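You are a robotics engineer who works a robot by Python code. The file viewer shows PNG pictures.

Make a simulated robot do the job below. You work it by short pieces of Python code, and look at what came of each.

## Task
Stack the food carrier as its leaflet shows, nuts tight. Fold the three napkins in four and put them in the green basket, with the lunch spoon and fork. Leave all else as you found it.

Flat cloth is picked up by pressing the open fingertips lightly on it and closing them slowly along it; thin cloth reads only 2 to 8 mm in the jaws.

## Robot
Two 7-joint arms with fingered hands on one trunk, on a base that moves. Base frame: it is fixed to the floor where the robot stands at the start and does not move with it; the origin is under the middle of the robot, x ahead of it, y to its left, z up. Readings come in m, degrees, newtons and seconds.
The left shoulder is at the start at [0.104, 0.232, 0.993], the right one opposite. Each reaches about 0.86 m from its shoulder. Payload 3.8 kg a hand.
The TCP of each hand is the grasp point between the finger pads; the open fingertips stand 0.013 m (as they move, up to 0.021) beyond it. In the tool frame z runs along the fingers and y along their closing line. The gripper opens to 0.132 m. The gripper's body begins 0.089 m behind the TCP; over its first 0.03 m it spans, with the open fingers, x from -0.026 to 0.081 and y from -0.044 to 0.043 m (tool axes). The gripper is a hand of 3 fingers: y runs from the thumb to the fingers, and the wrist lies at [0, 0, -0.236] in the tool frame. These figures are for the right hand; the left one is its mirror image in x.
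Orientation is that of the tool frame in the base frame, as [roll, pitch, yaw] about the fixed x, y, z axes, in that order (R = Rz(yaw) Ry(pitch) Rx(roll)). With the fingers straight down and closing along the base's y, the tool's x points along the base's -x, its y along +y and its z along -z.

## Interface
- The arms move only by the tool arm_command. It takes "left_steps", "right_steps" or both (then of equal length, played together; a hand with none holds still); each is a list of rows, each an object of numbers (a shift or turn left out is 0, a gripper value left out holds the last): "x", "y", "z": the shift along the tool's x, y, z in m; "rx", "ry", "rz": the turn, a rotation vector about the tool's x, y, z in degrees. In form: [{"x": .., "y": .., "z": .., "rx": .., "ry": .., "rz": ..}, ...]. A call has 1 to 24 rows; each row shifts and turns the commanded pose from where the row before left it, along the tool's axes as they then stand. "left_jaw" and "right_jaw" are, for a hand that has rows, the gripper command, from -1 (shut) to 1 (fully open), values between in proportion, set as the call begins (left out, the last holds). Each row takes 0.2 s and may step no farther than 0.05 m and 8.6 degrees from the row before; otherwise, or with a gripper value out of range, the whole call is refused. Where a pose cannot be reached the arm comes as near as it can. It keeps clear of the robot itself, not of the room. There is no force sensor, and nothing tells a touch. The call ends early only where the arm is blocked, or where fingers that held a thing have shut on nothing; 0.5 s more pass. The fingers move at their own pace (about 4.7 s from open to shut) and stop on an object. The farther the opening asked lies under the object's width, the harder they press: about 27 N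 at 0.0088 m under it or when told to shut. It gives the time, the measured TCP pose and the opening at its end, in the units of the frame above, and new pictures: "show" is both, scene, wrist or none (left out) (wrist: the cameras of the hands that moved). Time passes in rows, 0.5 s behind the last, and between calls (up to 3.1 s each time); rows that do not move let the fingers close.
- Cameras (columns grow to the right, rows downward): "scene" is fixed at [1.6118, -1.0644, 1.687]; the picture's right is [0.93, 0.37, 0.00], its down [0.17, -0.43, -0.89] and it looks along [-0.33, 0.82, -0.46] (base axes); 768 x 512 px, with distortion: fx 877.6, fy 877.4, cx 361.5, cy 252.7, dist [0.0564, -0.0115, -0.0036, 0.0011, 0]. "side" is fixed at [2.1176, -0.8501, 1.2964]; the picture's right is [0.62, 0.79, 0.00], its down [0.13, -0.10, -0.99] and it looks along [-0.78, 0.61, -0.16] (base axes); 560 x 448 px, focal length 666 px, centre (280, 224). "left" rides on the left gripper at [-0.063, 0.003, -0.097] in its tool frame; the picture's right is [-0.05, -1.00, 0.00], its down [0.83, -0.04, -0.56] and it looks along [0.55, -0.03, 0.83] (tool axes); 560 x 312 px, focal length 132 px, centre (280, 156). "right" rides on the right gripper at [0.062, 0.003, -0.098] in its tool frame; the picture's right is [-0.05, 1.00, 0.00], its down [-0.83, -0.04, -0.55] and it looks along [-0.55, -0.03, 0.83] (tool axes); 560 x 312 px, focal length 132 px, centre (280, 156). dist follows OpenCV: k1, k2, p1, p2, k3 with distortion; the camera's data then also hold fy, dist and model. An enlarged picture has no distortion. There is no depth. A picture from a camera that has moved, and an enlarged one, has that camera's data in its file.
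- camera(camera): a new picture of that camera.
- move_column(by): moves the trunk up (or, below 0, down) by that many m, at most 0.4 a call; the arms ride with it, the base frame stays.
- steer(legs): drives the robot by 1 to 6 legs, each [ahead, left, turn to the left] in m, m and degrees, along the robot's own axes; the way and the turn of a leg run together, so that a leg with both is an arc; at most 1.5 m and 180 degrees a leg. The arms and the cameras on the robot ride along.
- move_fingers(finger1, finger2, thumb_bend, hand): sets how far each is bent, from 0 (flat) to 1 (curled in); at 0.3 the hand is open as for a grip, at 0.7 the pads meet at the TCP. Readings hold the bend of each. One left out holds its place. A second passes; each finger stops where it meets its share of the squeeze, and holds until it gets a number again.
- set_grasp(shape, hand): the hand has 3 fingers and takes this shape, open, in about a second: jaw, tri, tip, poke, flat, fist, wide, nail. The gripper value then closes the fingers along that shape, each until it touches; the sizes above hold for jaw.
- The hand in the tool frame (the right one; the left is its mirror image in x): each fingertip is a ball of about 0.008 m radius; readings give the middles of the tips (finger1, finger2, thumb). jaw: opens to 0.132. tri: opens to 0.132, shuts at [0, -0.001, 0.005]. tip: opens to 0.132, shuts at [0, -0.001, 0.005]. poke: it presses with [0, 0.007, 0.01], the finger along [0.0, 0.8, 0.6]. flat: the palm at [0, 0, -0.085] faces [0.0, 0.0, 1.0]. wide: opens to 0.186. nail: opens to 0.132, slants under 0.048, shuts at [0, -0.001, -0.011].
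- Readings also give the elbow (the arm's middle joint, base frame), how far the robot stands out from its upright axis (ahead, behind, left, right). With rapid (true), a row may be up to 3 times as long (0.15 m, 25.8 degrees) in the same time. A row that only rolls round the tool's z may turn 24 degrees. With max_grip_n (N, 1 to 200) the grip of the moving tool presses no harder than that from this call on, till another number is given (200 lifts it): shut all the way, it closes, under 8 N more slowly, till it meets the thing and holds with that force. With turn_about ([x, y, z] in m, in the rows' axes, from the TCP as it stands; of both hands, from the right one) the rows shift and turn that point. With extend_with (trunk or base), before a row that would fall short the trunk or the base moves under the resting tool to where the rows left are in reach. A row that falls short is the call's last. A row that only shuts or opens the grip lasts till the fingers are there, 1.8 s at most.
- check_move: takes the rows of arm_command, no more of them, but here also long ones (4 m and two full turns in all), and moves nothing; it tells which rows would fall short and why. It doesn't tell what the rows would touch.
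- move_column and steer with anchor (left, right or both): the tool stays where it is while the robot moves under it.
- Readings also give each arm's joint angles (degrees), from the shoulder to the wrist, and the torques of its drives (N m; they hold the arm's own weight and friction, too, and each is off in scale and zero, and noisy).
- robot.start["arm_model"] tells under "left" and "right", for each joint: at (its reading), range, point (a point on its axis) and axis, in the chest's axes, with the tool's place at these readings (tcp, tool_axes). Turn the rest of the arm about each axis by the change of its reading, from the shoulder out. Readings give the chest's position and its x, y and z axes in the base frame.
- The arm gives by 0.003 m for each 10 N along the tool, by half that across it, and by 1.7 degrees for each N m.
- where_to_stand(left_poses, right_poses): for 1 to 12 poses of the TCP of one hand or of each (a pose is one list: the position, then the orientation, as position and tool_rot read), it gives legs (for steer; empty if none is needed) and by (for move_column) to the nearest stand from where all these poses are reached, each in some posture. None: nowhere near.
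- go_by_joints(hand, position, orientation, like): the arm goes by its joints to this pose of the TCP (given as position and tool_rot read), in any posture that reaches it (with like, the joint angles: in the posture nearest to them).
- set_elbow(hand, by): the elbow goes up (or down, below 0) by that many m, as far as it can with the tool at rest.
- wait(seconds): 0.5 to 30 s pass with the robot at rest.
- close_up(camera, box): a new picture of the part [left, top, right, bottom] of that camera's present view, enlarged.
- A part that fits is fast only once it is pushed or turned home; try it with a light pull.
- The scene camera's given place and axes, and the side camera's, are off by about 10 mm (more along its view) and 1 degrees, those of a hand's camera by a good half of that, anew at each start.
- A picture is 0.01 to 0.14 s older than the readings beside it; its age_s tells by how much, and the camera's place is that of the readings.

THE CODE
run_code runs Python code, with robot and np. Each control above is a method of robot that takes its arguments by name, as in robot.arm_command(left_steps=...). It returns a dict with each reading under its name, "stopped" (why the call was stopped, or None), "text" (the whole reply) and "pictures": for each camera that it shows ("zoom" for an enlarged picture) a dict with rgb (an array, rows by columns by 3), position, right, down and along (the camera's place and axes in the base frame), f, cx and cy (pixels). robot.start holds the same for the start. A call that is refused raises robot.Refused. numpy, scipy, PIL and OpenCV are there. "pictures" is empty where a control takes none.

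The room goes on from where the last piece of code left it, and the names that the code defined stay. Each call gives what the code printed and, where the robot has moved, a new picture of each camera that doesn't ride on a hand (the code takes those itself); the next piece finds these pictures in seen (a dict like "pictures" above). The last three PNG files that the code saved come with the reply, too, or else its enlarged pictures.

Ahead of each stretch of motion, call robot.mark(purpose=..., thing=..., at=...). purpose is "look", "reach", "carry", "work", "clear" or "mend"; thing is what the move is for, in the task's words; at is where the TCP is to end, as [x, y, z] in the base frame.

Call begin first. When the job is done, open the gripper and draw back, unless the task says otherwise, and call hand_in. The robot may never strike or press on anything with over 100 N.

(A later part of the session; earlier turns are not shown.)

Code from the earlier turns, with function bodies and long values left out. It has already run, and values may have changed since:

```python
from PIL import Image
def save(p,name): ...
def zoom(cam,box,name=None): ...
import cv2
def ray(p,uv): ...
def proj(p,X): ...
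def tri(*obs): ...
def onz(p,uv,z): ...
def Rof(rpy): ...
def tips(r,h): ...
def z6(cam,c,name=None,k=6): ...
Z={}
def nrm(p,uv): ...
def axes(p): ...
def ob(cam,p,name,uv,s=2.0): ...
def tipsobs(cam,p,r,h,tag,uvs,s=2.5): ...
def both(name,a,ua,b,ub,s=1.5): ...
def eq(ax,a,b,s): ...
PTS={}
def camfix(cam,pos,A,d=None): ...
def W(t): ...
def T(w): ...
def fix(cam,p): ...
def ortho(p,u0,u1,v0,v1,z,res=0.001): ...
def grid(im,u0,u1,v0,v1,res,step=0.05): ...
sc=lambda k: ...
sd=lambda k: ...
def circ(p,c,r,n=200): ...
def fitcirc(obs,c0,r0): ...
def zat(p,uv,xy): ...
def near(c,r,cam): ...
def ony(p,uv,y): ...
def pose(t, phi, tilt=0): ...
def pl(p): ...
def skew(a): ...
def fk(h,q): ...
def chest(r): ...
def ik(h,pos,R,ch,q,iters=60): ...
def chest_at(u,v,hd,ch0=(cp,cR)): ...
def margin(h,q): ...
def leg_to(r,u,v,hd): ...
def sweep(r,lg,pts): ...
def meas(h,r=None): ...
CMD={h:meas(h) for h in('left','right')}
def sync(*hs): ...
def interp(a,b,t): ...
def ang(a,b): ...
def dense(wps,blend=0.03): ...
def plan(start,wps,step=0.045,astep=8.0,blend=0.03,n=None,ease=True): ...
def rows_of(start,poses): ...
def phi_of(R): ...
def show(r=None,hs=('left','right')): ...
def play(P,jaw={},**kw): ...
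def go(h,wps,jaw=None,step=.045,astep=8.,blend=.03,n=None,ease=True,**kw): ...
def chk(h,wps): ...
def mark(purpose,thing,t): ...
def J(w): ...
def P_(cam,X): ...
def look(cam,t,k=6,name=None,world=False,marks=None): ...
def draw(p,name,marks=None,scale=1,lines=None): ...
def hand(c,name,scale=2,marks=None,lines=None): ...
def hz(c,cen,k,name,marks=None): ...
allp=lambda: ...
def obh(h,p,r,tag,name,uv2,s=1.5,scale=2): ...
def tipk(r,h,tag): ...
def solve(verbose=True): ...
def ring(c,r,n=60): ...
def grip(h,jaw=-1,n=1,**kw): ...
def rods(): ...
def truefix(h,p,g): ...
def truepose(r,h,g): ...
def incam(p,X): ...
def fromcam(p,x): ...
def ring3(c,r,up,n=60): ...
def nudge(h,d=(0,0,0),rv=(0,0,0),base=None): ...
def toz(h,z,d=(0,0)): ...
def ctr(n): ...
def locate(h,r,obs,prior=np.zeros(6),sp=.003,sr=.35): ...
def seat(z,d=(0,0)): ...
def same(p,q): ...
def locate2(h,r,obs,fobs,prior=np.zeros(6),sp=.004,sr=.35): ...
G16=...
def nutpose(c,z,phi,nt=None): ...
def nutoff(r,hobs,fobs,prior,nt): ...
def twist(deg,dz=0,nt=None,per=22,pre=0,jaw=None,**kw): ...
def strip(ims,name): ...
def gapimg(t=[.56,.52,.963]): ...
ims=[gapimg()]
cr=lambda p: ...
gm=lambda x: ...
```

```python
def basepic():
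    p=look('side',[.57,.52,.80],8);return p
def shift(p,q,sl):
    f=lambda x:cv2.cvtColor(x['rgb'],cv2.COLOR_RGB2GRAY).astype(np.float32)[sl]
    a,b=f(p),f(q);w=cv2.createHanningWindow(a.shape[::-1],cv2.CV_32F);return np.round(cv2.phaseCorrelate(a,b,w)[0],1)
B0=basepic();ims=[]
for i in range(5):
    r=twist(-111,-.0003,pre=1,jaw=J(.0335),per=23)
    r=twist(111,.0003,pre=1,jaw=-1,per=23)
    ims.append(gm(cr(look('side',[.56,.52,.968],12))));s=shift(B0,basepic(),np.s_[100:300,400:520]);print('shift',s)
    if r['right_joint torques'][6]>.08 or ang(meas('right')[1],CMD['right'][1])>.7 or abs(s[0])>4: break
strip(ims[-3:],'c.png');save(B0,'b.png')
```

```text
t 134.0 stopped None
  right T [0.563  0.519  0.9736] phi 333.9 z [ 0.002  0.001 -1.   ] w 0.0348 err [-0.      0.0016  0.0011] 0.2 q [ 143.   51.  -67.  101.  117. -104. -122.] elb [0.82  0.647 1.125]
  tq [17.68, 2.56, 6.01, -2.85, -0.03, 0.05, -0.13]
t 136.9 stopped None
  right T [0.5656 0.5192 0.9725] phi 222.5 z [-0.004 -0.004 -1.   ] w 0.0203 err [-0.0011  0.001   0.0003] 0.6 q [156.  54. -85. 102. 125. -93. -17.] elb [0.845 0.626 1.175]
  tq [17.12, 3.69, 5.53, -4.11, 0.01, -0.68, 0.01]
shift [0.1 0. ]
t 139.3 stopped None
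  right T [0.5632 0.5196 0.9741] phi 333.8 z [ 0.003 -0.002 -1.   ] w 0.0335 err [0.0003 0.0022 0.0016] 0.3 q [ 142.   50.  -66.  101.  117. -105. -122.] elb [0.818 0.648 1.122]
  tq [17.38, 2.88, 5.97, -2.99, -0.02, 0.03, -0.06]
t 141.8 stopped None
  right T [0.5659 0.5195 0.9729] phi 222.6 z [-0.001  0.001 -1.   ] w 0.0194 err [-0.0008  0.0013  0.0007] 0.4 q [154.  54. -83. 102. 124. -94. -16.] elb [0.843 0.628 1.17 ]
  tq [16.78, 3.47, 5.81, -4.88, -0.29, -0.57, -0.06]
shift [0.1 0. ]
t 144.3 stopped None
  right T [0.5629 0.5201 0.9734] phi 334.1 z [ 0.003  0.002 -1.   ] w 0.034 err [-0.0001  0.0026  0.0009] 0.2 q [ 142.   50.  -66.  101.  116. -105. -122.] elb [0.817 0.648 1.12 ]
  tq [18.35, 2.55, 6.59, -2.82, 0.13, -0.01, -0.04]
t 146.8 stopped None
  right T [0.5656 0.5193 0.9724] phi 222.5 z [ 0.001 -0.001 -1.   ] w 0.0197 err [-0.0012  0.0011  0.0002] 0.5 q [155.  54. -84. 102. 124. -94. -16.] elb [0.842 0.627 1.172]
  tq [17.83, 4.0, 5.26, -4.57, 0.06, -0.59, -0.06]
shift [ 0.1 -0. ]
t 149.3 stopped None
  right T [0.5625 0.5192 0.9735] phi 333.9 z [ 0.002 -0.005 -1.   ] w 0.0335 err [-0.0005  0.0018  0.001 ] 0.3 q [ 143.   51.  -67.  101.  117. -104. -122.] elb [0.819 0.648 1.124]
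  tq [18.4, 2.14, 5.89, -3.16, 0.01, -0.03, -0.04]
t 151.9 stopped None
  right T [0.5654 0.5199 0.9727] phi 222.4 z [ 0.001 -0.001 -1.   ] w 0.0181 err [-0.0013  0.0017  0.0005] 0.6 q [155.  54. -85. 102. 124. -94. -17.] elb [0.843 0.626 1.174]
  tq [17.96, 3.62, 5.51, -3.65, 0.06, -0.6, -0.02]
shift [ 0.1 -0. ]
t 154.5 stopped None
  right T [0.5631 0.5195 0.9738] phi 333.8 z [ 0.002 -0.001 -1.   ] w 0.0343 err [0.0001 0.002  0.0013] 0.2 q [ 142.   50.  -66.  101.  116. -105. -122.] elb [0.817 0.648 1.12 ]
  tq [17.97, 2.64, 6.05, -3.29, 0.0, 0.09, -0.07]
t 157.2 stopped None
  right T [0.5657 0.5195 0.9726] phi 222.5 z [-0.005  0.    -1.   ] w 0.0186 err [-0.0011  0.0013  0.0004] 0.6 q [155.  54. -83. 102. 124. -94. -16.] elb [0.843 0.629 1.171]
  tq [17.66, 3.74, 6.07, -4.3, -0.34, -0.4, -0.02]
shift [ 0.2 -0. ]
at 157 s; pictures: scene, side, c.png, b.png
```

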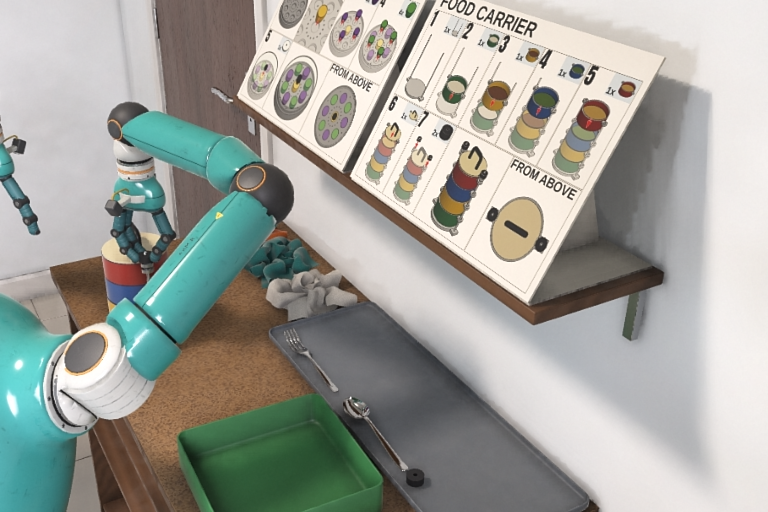

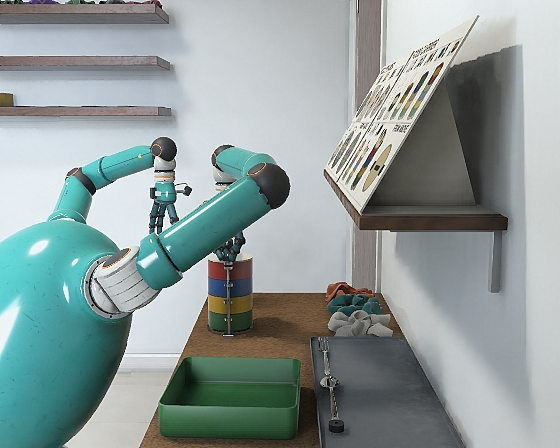

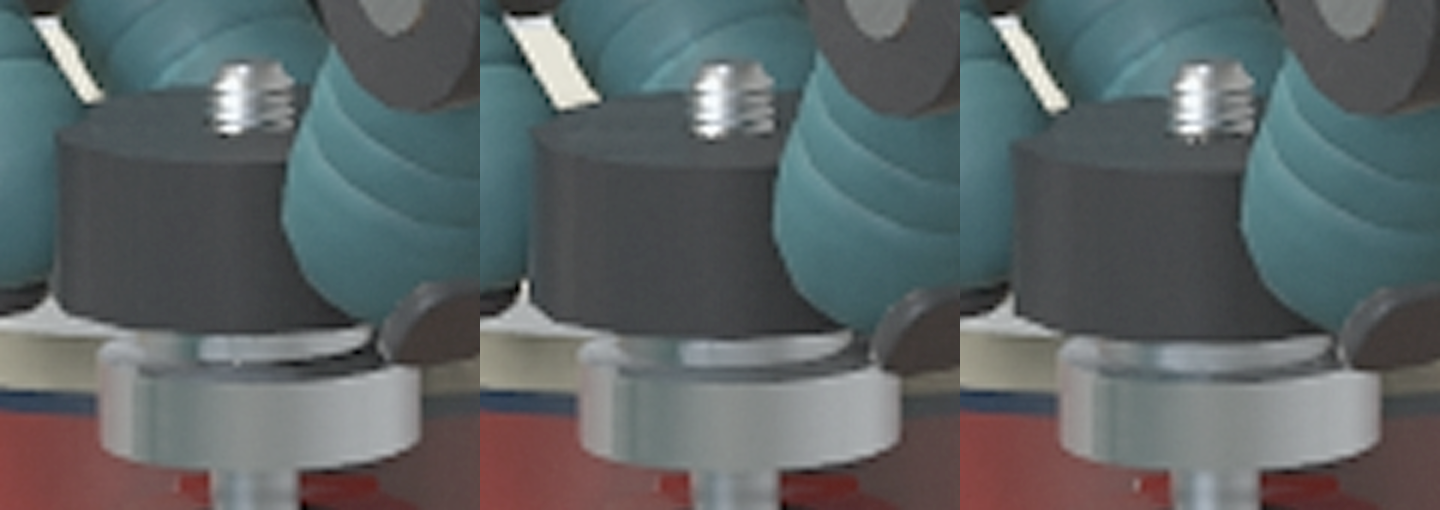

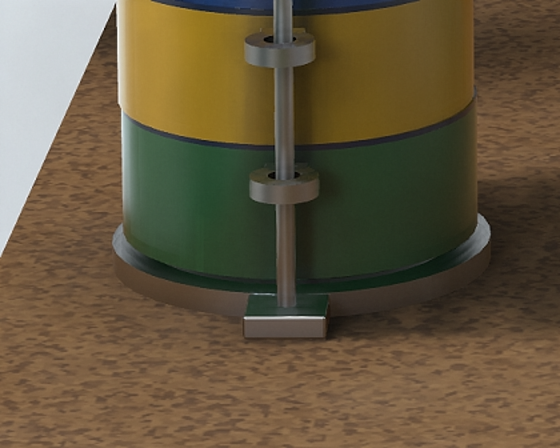

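```python
def edge(p):
    g=cv2.cvtColor(p['rgb'],cv2.COLOR_RGB2HSV)[20:90,430:540,1].astype(float).mean(0);g2=p['rgb'][20:60,430:540].astype(float).mean(0)
    d=np.abs(np.diff(g2,axis=0)).sum(1);i=np.argmax(d[15:])+15;w=d[i-2:i+3];return 430+float((w*np.arange(i-2,i+3)).sum()/w.sum())
def cshift(p): return shift(B0,p,np.s_[30:130,100:150]),shift(B0,p,np.s_[150:220,235:335]),round(edge(p)-edge(B0),1)
r=twist(-111,-.0003,pre=1,jaw=J(.0335),per=23)
r=twist(60,.0002,pre=1,jaw=-1,per=20);print(cshift(basepic()))
for i in range(3):
    r=twist(17,0,per=9);s=cshift(basepic());print(s)
    if r['right_joint torques'][6]>.12 or abs(s[2])>4: break
strip([ims[-1],gm(cr(look('side',[.56,.52,.968],12)))],'c.png');save(basepic(),'b.png')
```

```text
t 159.7 stopped None
  right T [0.5629 0.5193 0.9739] phi 334.2 z [ 0.002 -0.001 -1.   ] w 0.0329 err [-0.0001  0.0019  0.0014] 0.2 q [ 142.   50.  -66.  101.  117. -105. -122.] elb [0.818 0.648 1.122]
  tq [17.44, 3.18, 6.14, -3.33, -0.01, 0.02, -0.05]
t 161.7 stopped None
  right T [0.5642 0.5203 0.9729] phi 273.8 z [ 0.002 -0.002 -1.   ] w 0.0197 err [-0.0006  0.0015  0.0006] 0.2 q [148.  53. -75. 101. 120. -99. -65.] elb [0.831 0.639 1.147]
  tq [18.04, 4.05, 6.27, -3.65, 0.05, -0.43, -0.07]
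(array([-0.1,  0.1]), array([-0.1,  0. ]), 0.0)
t 162.5 stopped None
  right T [0.5648 0.5204 0.9729] phi 256.7 z [-0.005 -0.    -1.   ] w 0.0194 err [-0.0007  0.0015  0.0006] 0.4 q [150.  54. -78. 102. 121. -97. -49.] elb [0.837 0.636 1.156]
  tq [17.97, 3.95, 5.88, -3.76, -0.28, -0.52, -0.04]
(array([0.1, 0.3]), array([0., 0.]), 0.1)
t 163.3 stopped None
  right T [0.5652 0.5202 0.9727] phi 239.7 z [ 0.003  0.002 -1.   ] w 0.0192 err [-0.0009  0.0016  0.0004] 0.4 q [152.  54. -80. 102. 122. -96. -32.] elb [0.837 0.633 1.161]
  tq [17.79, 2.94, 6.18, -4.86, -0.04, -0.26, -0.09]
(array([ 0.3, -0. ]), array([ 0.5, -0. ]), 0.1)
t 164.1 stopped None
  right T [0.566  0.5195 0.9728] phi 223.0 z [ 0.  0. -1.] w 0.0192 err [-0.0007  0.0013  0.0005] 0.0 q [154.  54. -83. 102. 124. -94. -17.] elb [0.842 0.629 1.17 ]
  tq [18.08, 3.99, 5.63, -4.03, -0.03, -0.75, -0.06]
(array([0.3, 0. ]), array([ 0.5, -0.3]), 0.1)
at 164 s; pictures: scene, side, c.png, b.png
```

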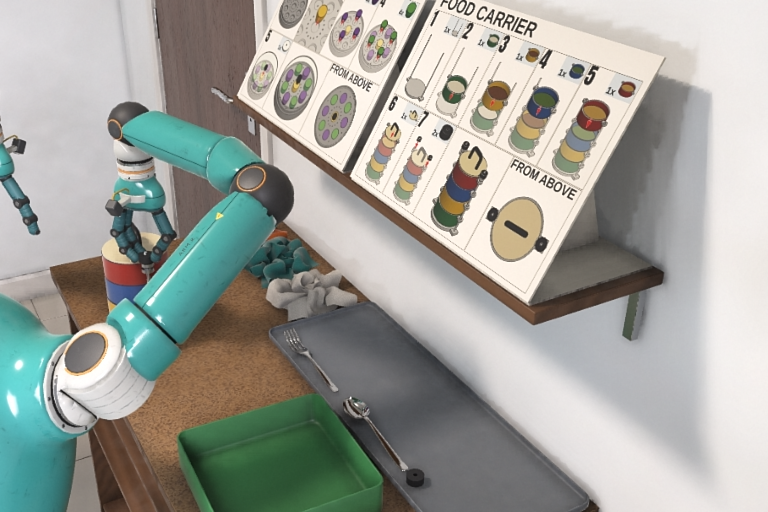

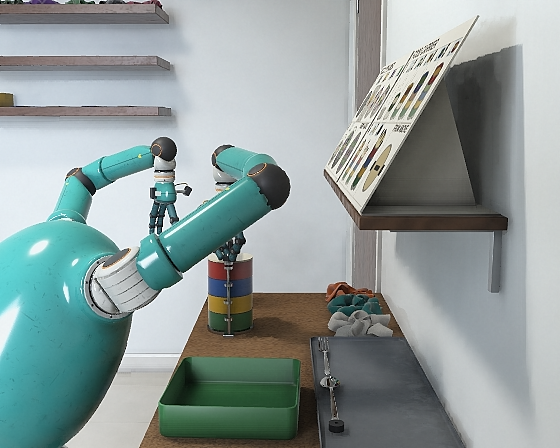

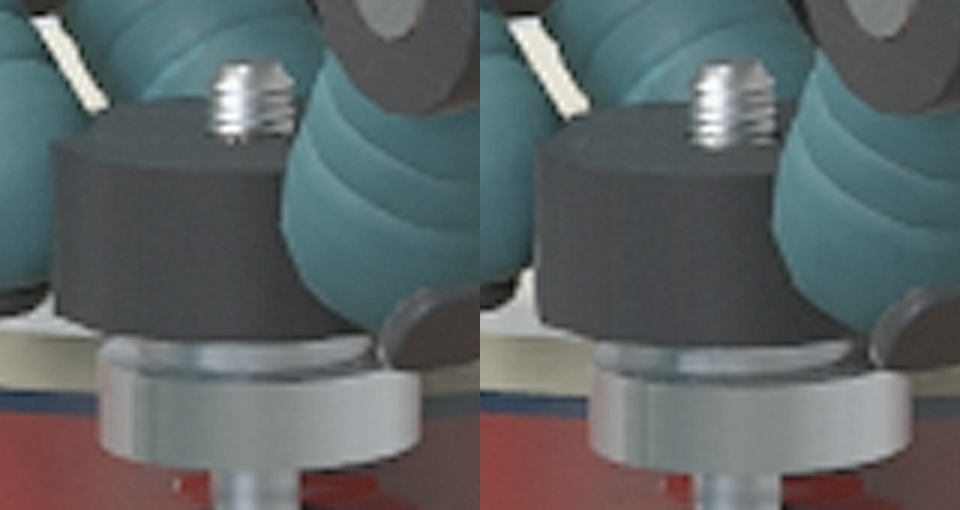

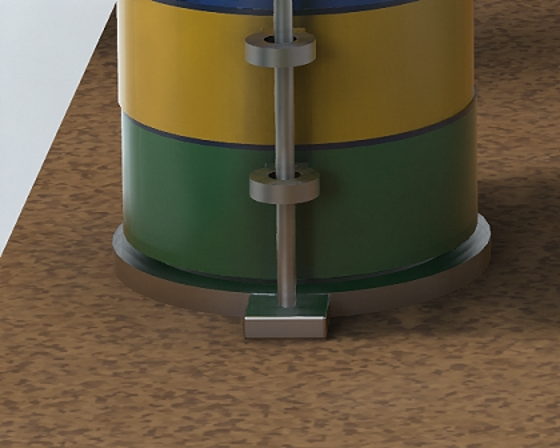

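```python
r=twist(-111,-.0003,pre=1,jaw=J(.0335),per=23)
NI=[]
for i in range(4):
    r=twist(27.75,.00005,per=10,pre=1 if i==0 else 0,jaw=-1);s=cshift(basepic());print(s)
    NI.append(z6('right',(285,165),None,6)['rgb'][:,100:460])
    if r['right_joint torques'][6]>.12 or abs(s[2])>4: break
strip([ims[-1],gm(cr(look('side',[.56,.52,.968],12)))],'c.png');strip([gm(x) for x in NI],'b.png')
```

```text
t 166.6 stopped None
  right T [0.5632 0.5195 0.9737] phi 334.0 z [ 0.003  0.002 -1.   ] w 0.0356 err [0.0002 0.0021 0.0011] 0.2 q [ 144.   51.  -68.  101.  117. -104. -122.] elb [0.819 0.646 1.126]
  tq [17.85, 2.98, 5.53, -3.16, -0.08, -0.06, -0.11]
t 169.2 stopped None
  right T [0.5632 0.5202 0.9734] phi 306.1 z [-0.001  0.004 -1.   ] w 0.0173 err [-0.0004  0.0019  0.0008] 0.3 q [ 146.   52.  -71.  101.  118. -101.  -96.] elb [0.826 0.643 1.138]
  tq [18.05, 3.72, 6.96, -4.03, -0.21, 0.07, -0.08]
(array([0.4, 0. ]), array([ 0.6, -0.3]), 0.1)
t 170.4 stopped None
  right T [0.5638 0.5207 0.9733] phi 278.3 z [ 0.004 -0.001 -1.   ] w 0.0173 err [-0.0009  0.0019  0.0008] 0.3 q [150.  53. -77. 101. 121. -98. -70.] elb [0.833 0.637 1.153]
  tq [20.02, 2.94, 7.26, -5.16, -0.12, 0.01, -0.01]
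(array([2.3, 0.2]), array([2.2, 0.1]), 1.2)
t 171.3 stopped None
  right T [0.5653 0.5206 0.9732] phi 250.5 z [ 0.002  0.001 -1.   ] w 0.0173 err [-0.0005  0.0018  0.0007] 0.3 q [153.  54. -81. 102. 123. -96. -44.] elb [0.839 0.631 1.164]
  tq [20.13, 2.9, 7.2, -5.61, -0.11, 0.01, 0.02]
(array([3.8, 0. ]), array([2.4, 0.7]), 3.7)
t 172.3 stopped None
  right T [0.566  0.5204 0.9733] phi 222.7 z [ 0.004  0.001 -1.   ] w 0.0173 err [-0.0008  0.0022  0.0009] 0.4 q [155.  54. -84. 102. 124. -94. -17.] elb [0.843 0.627 1.173]
  tq [19.58, 3.28, 7.54, -5.8, -0.26, 0.0, -0.02]
(array([4.7, 0.2]), array([2.8, 0.3]), 4.7)
at 172 s; pictures: scene, side, c.png, b.png
```

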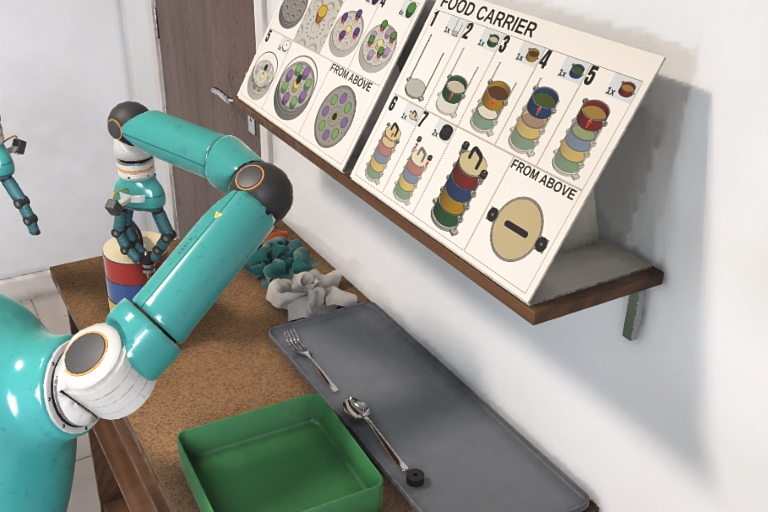

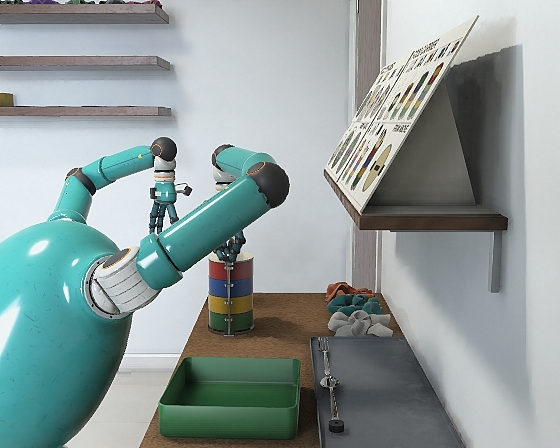

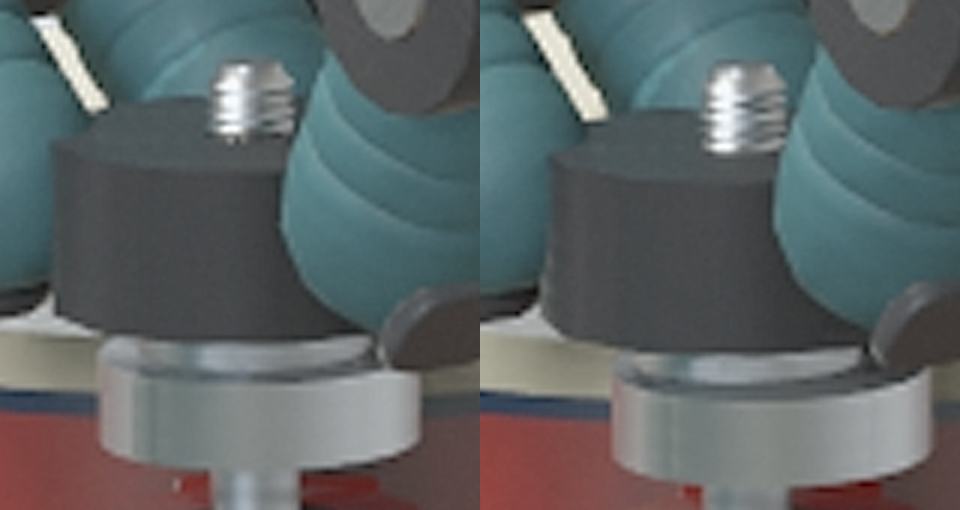

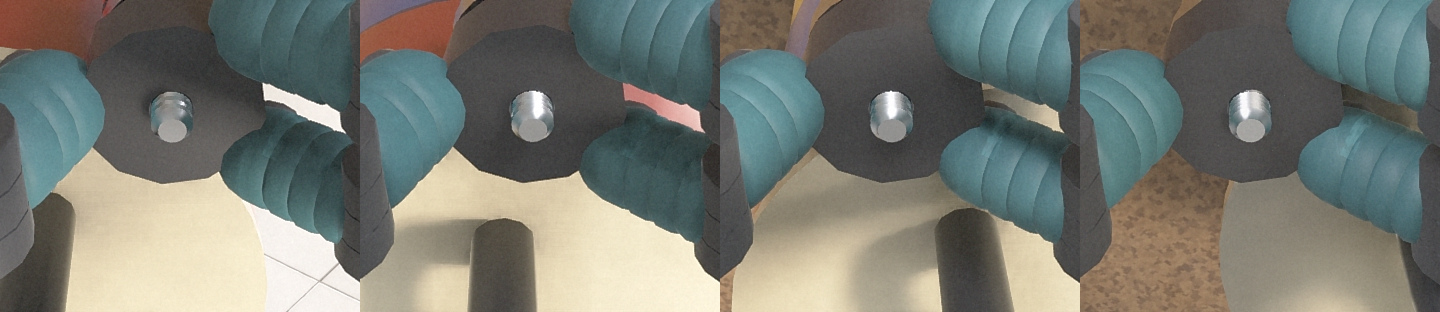

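```python
p=look('side',[.49,.52,.96],6,None);draw(fix('side',p),'c.png',None,2)
p=look('scene',[.49,.52,.96],6,'b.png')
L2=hand('left','a.png')
```

```text
at 172 s; pictures: c.png, b.png, a.png
```

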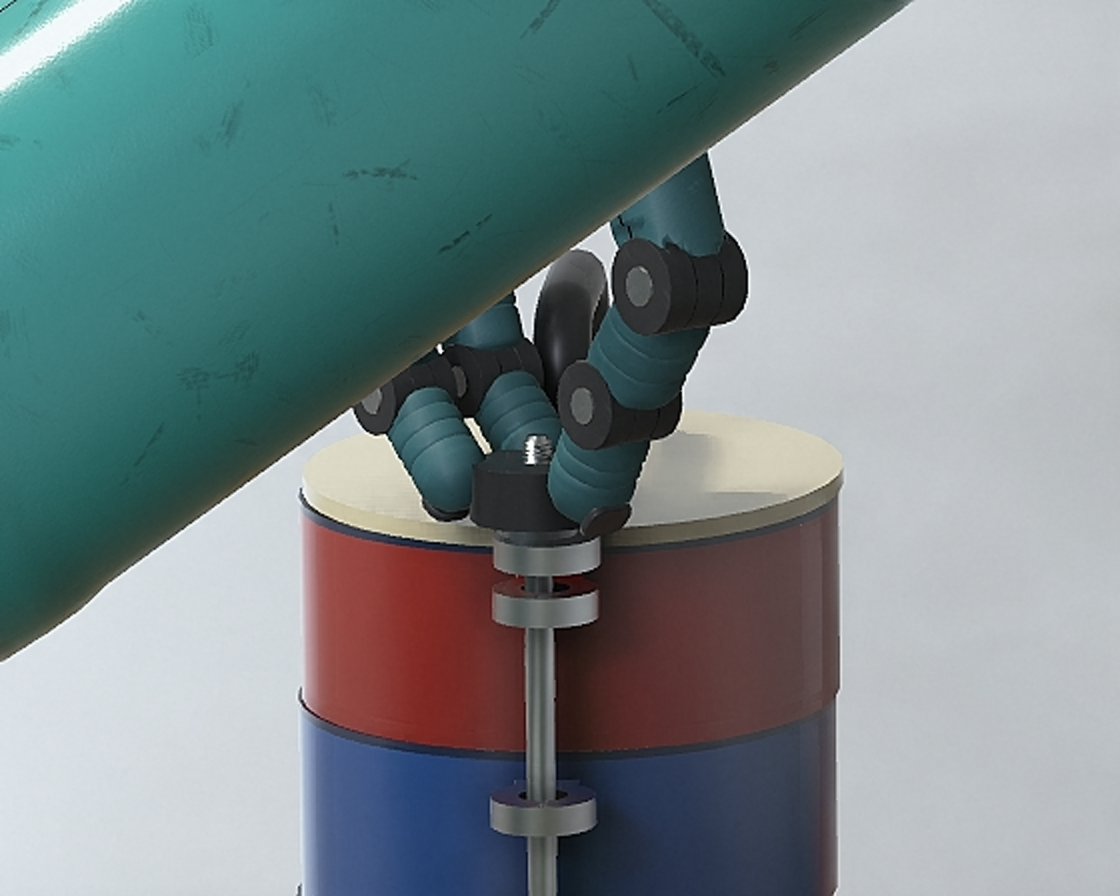

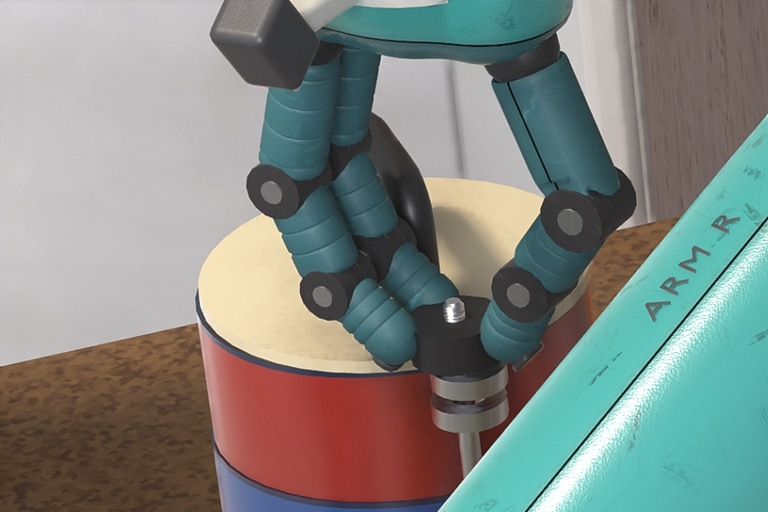

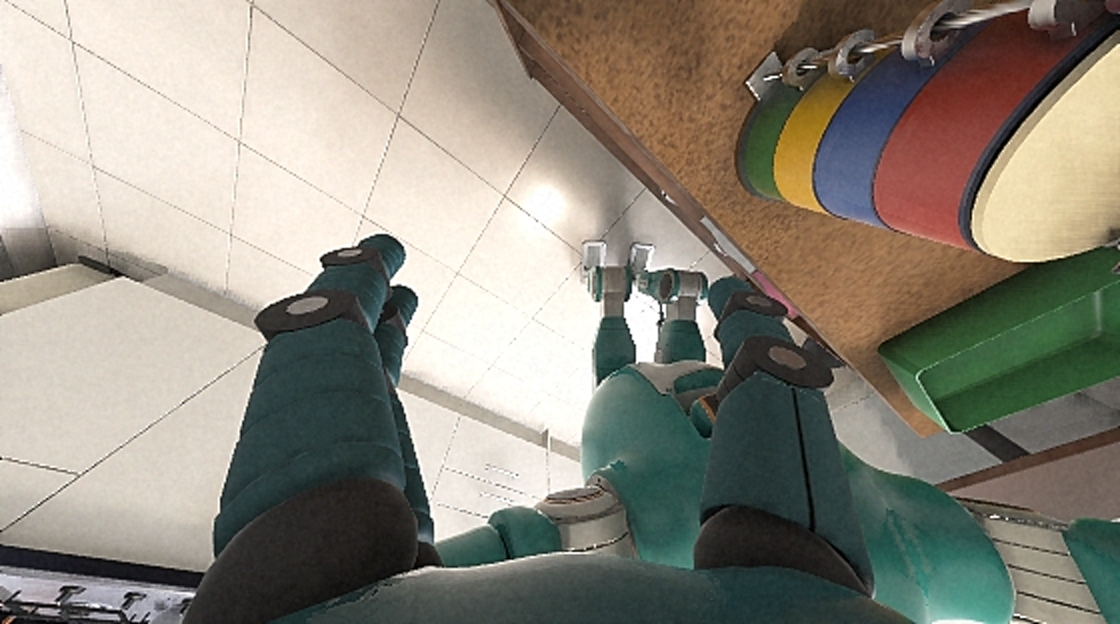

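```python
mark('mend','first nut',[.563,.518,.973])
r=twist(-111,-.0003,per=20)
p=look('side',[.49,.52,.96],6,None);draw(fix('side',p),'c.png',None,2)
p=hz('left',(500,60),4,'a.png')
```

```text
t 174.0 stopped None
  right T [0.5629 0.5193 0.9737] phi 333.8 z [ 0.003 -0.002 -1.   ] w 0.0173 err [-0.0001  0.0019  0.001 ] 0.3 q [ 142.   50.  -65.  101.  116. -106. -121.] elb [0.816 0.649 1.119]
  tq [19.38, 2.59, 7.29, -3.68, 0.06, 0.36, -0.05]
at 174 s; pictures: scene, side, c.png, a.png
```

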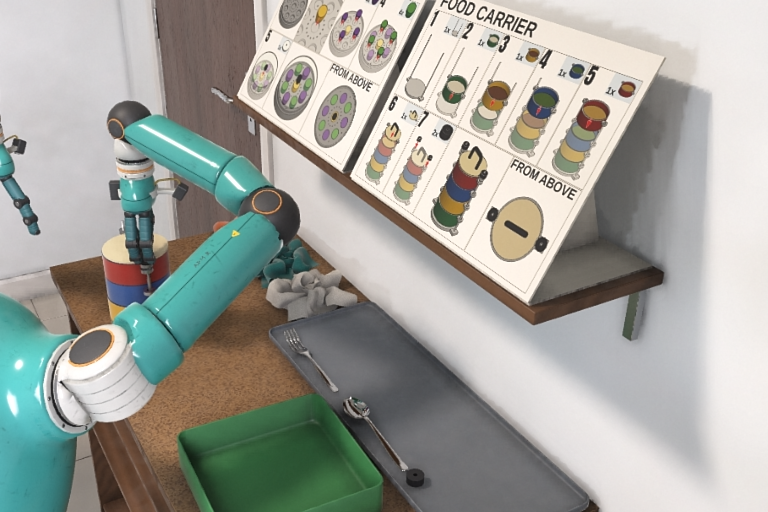

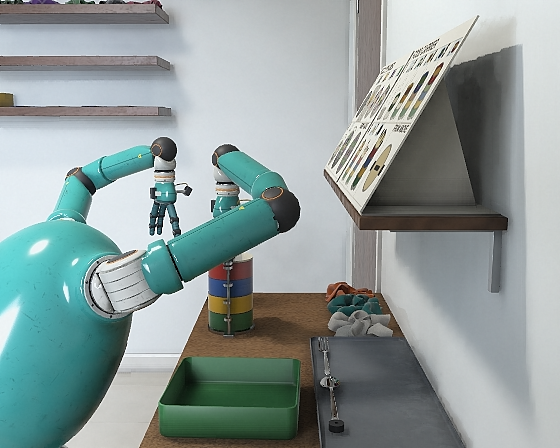

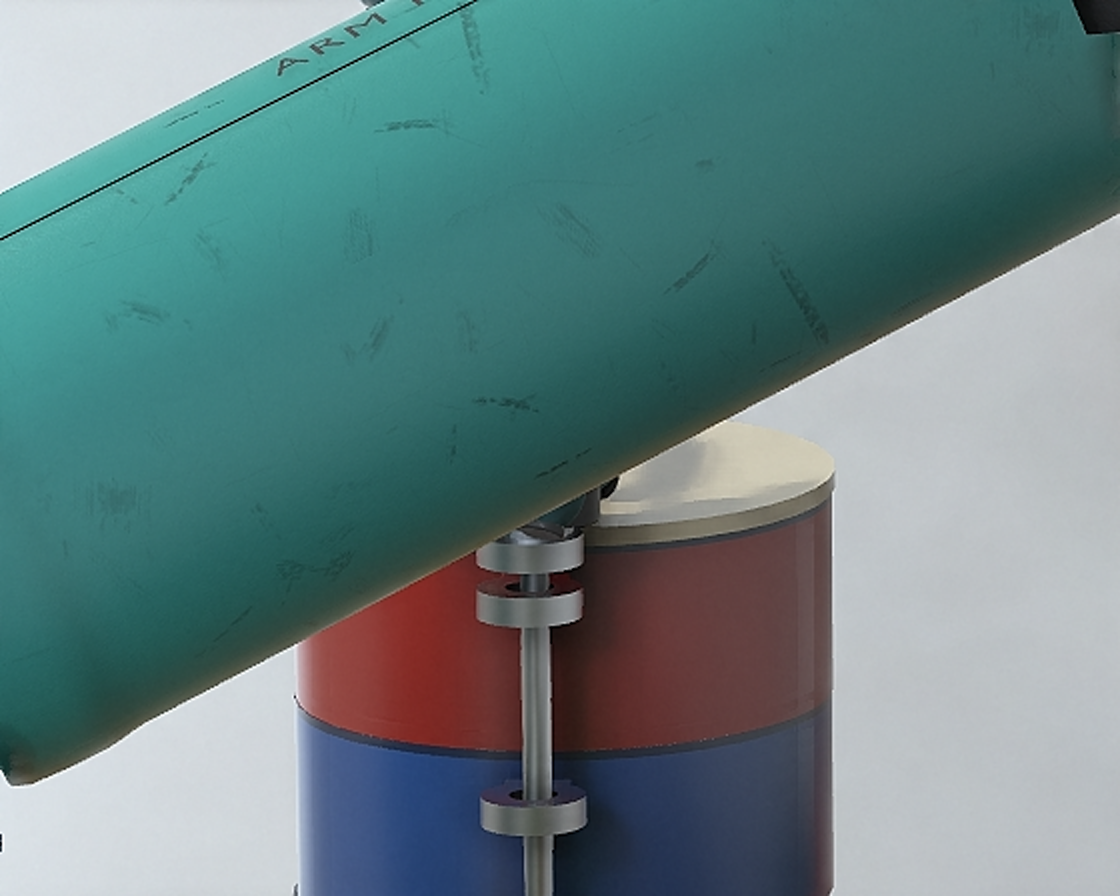

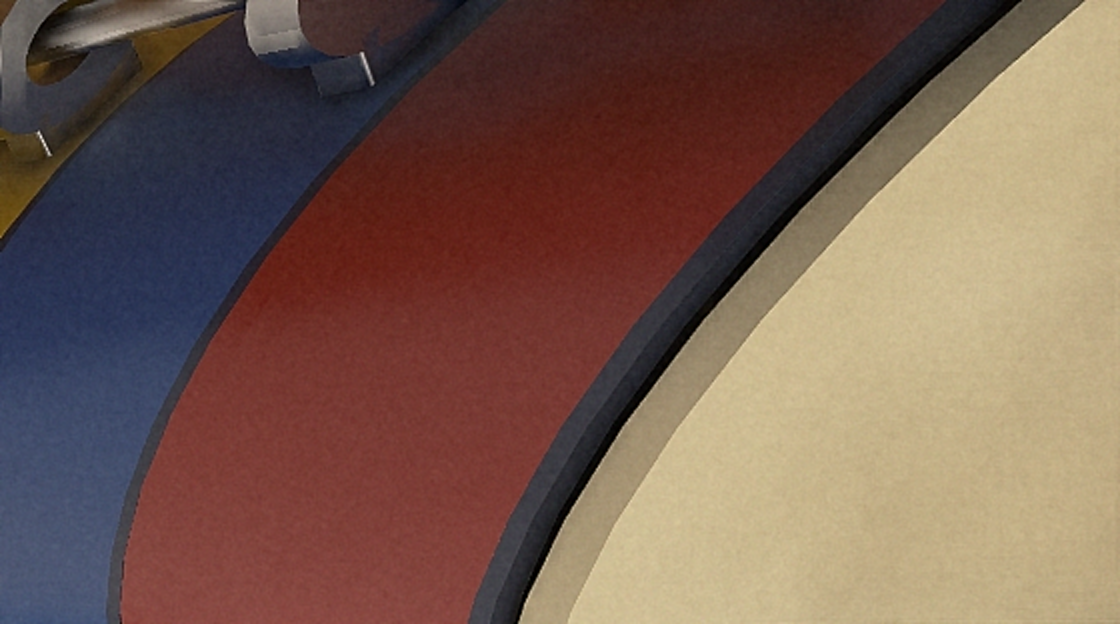

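```python
mark('clear','first nut',[.563,.518,1.01])
n1=T(PTS['nut1']);off=T(G16[0][:3]);t=n1-off
wps=[toz('right',1.008),pose([.68,.56,1.005],290),pose([1.06,.725,.868],135),pose([t[0],t[1]-.001,.845],125),pose([t[0],t[1]-.001,.806],125)]
PL=plan(CMD['right'],wps,step=.048,astep=8.5,blend=[.012,.05,.03,.015]);print(len(PL))
r=play({'right':[CMD['right']]+PL[:2]},{'right':J(.0338)})
mark('reach','second nut',[n1[0],n1[1],.783])
r=play({'right':PL[2:]});r27=r
Z['n11']=hz('right',(285,140),2.5,'a.png',[PTS['nut1']])
Z['sd_27']=look('side',[1.08,.76,.80],6,None);draw(sd('sd_27'),'c.png',tips(r,'right'),2)
p=look('scene',[.49,.52,.96],6,'b.png',marks=rods());Z['sc_27']=p
```

```text
27
t 175.9 stopped None
  right T [0.5834 0.5273 1.0095] phi 326.1 z [ 0. -0. -1.] w 0.0348 err [-0.0004  0.0023  0.002 ] 0.1 q [ 149.   55.  -70.  100.  122. -106. -117.] elb [0.843 0.642 1.151]
t 181.9 stopped None
  right T [1.0758 0.7551 0.808 ] phi 124.8 z [-0.001  0.001 -1.   ] w 0.0348 err [-0.0003  0.0011  0.002 ] 0.2 q [129. 134. -99. 106. 101. -88.  -3.] elb [1.21  0.487 1.047]
at 182 s; pictures: scene, side, a.png, c.png, b.png
```

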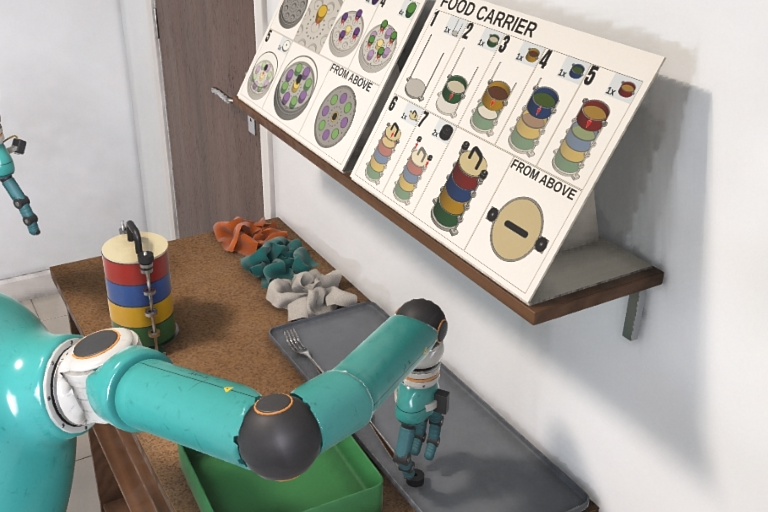

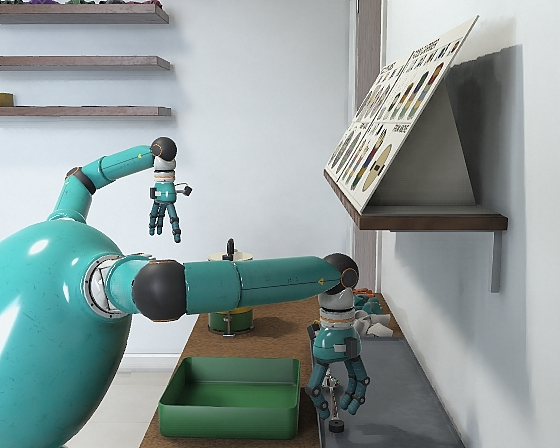

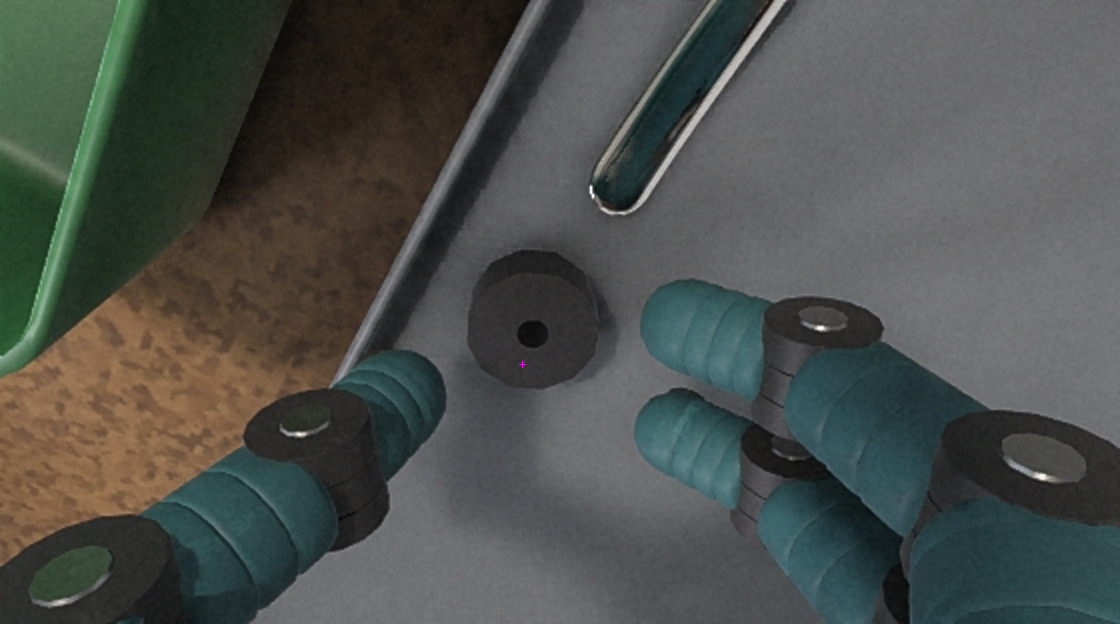

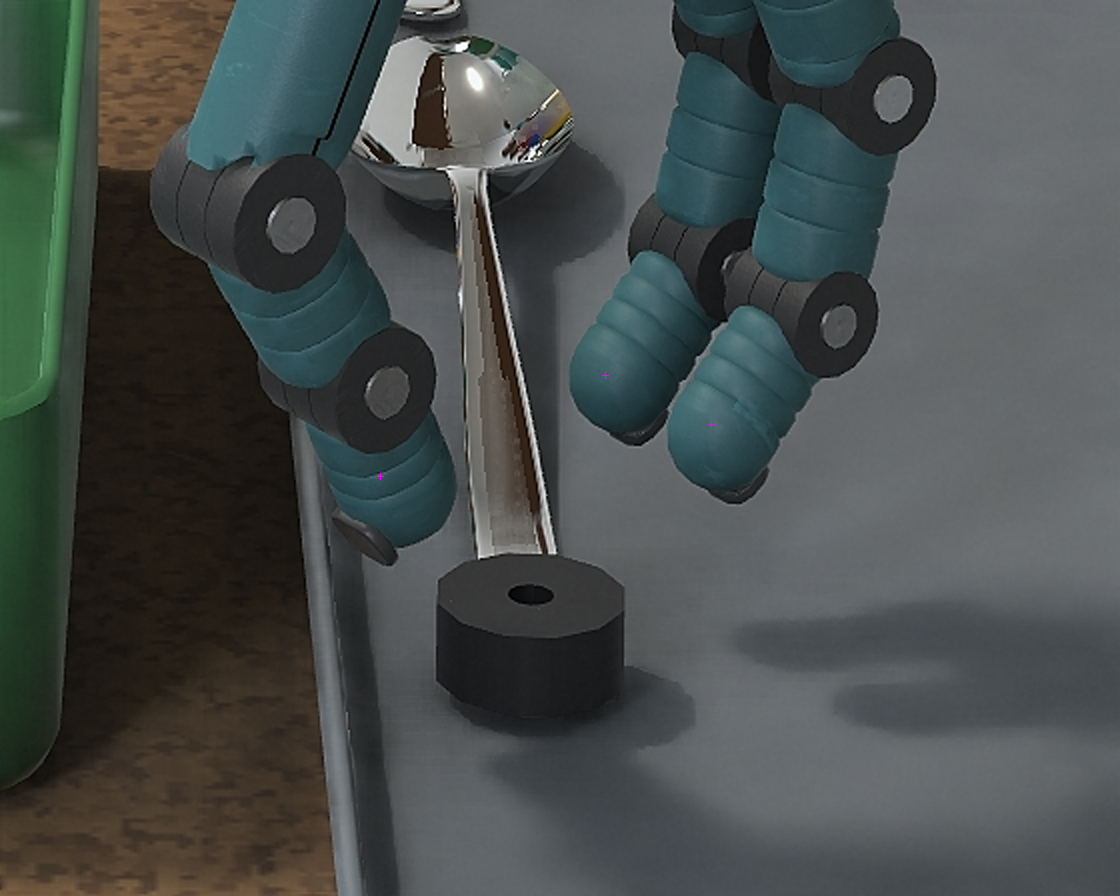

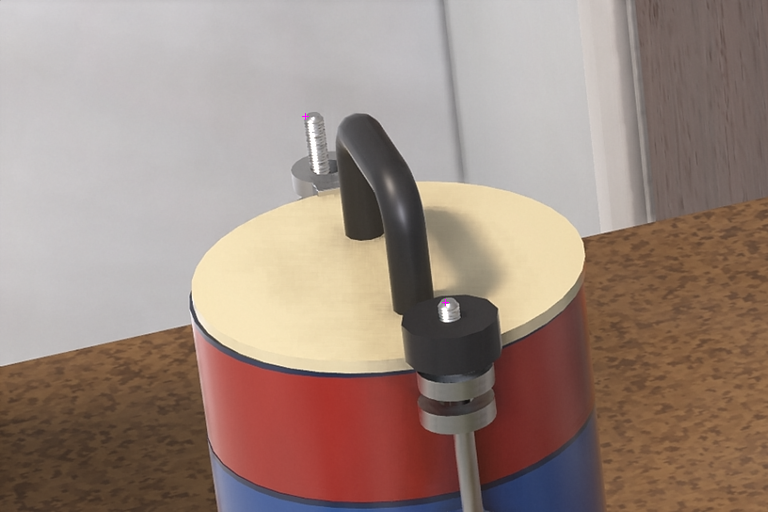

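```python
CMD['right']=(CMD['right'][0]+W([-.0003,.0008,.0015]),CMD['right'][1])
b=sd('sd_27')
G27=locate2('right',r27,[(Z['n11'],'nut1',(532,334))],[(b,0,(311,191)),(b,1,(361,217)),(b,2,(197,243))],prior=G16[0],sp=.0015)
off=T(G27[0][:3]);t=n1-off
yv=np.array([np.cos(np.radians(125)),np.sin(np.radians(125)),0]);t=t-0.001*yv
r=go('right',[pose([t[0],t[1],.798],125),pose([t[0],t[1],.7836-off[2]],125)],step=.01,blend=.005)
r=grip('right');r28=r;print(r['right_fingertips'])
Z['n12']=hz('right',(285,160),3.5,'a.png')
Z['sd_28']=look('side',[1.08,.76,.79],6,None);draw(sd('sd_28'),'c.png',None,2)
RA=T(onz(sc('sc_27'),(315,116),.9772));RB=T(onz(sc('sc_27'),(448,302),.9772));print(RA,RB)
```

```text
offset [0.0066 0.0014 0.0015] [ 0.18  0.04 -0.07] res [-0.1 -0.3 -0.7  0.4  0.5 -0.3 -0.5 -0. ]
t 183.2 stopped None
  right T [1.078  0.7529 0.7888] phi 124.9 z [ 0.004 -0.003 -1.   ] w 0.0362 err [ 0.0007 -0.0006  0.0067] 0.3 q [ 128.  134. -102.  106.  100.  -85.   -3.] elb [1.21  0.487 1.048]
t 184.8 stopped None
  right T [1.0786 0.7521 0.7891] phi 124.9 z [ 0.006 -0.009 -1.   ] w 0.0194 err [ 0.0013 -0.0013  0.007 ] 0.6 q [ 128.  134. -102.  106.  100.  -85.   -3.] elb [1.209 0.488 1.049]
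[[0.0117, 0.0096, 0.0042], [-0.0119, 0.0085, 0.0052], [-0.0003, -0.0236, 0.0036]]
[0.4201 0.5208 0.9772] [0.5616 0.5204 0.9772]
at 185 s; pictures: scene, side, a.png, c.png
```

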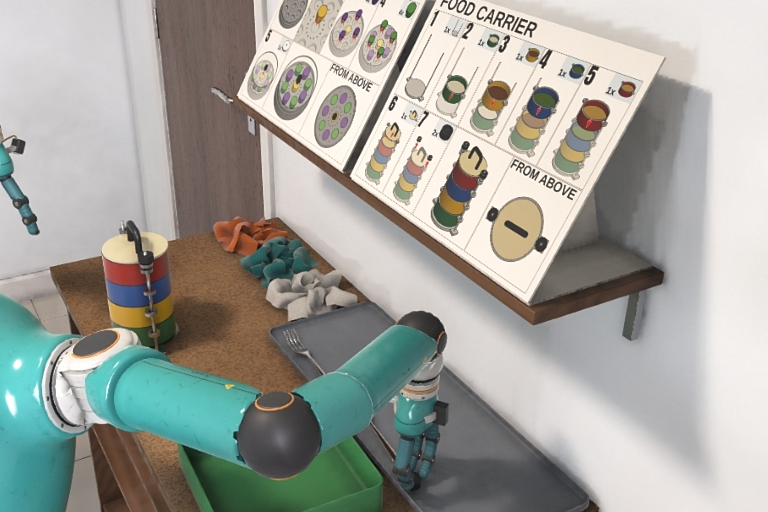

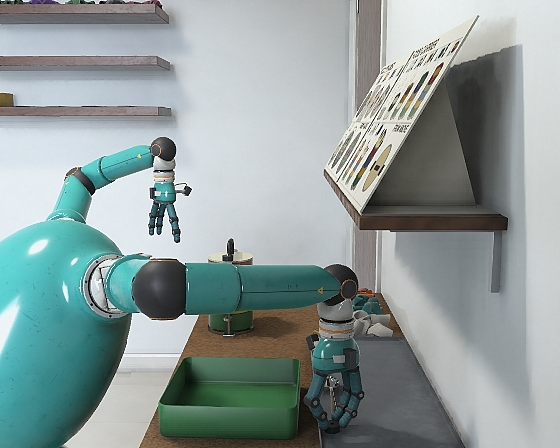

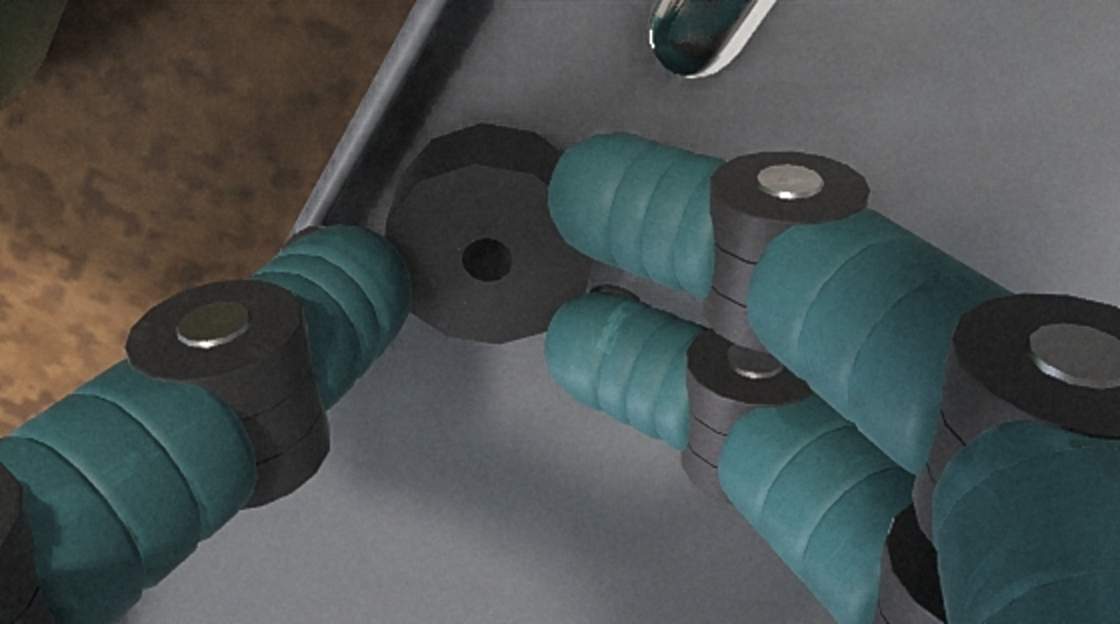

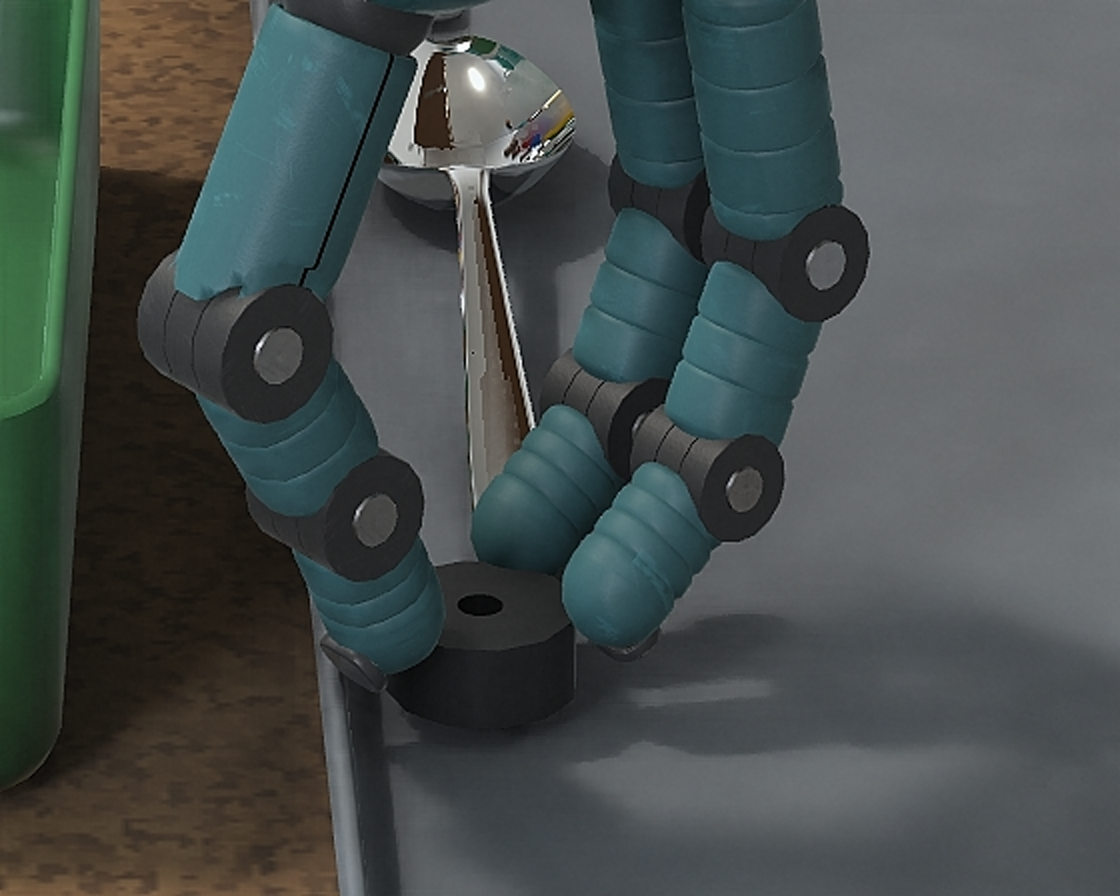

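```python
mark('mend','second nut',[1.09,.766,.783])
r=go('right',[nudge('right',(0,.002,.0062)),nudge('right',(.005,.018,.0062))],step=.007,blend=0)
r=grip('right',J(.036));r29=r
Z['n13']=hz('right',(285,160),3.5,'a.png')
Z['sd_29']=look('side',[1.08,.76,.79],6,None);draw(sd('sd_29'),'c.png',None,2)
```

```text
t 186.0 stopped None
  right T [1.0822 0.7705 0.7902] phi 124.8 z [-0.002  0.    -1.   ] w 0.0173 err [-0.0001 -0.0009  0.0019] 0.2 q [ 128.  132. -102.  102.  101.  -84.   -5.] elb [1.205 0.498 1.05 ]
t 188.1 stopped None
  right T [1.0826 0.7716 0.7881] phi 124.8 z [-0.002  0.003 -1.   ] w 0.0359 err [ 0.0003  0.0001 -0.0002] 0.3 q [ 128.  132. -102.  102.  101.  -84.   -5.] elb [1.205 0.498 1.05 ]
at 188 s; pictures: scene, side, a.png, c.png
```

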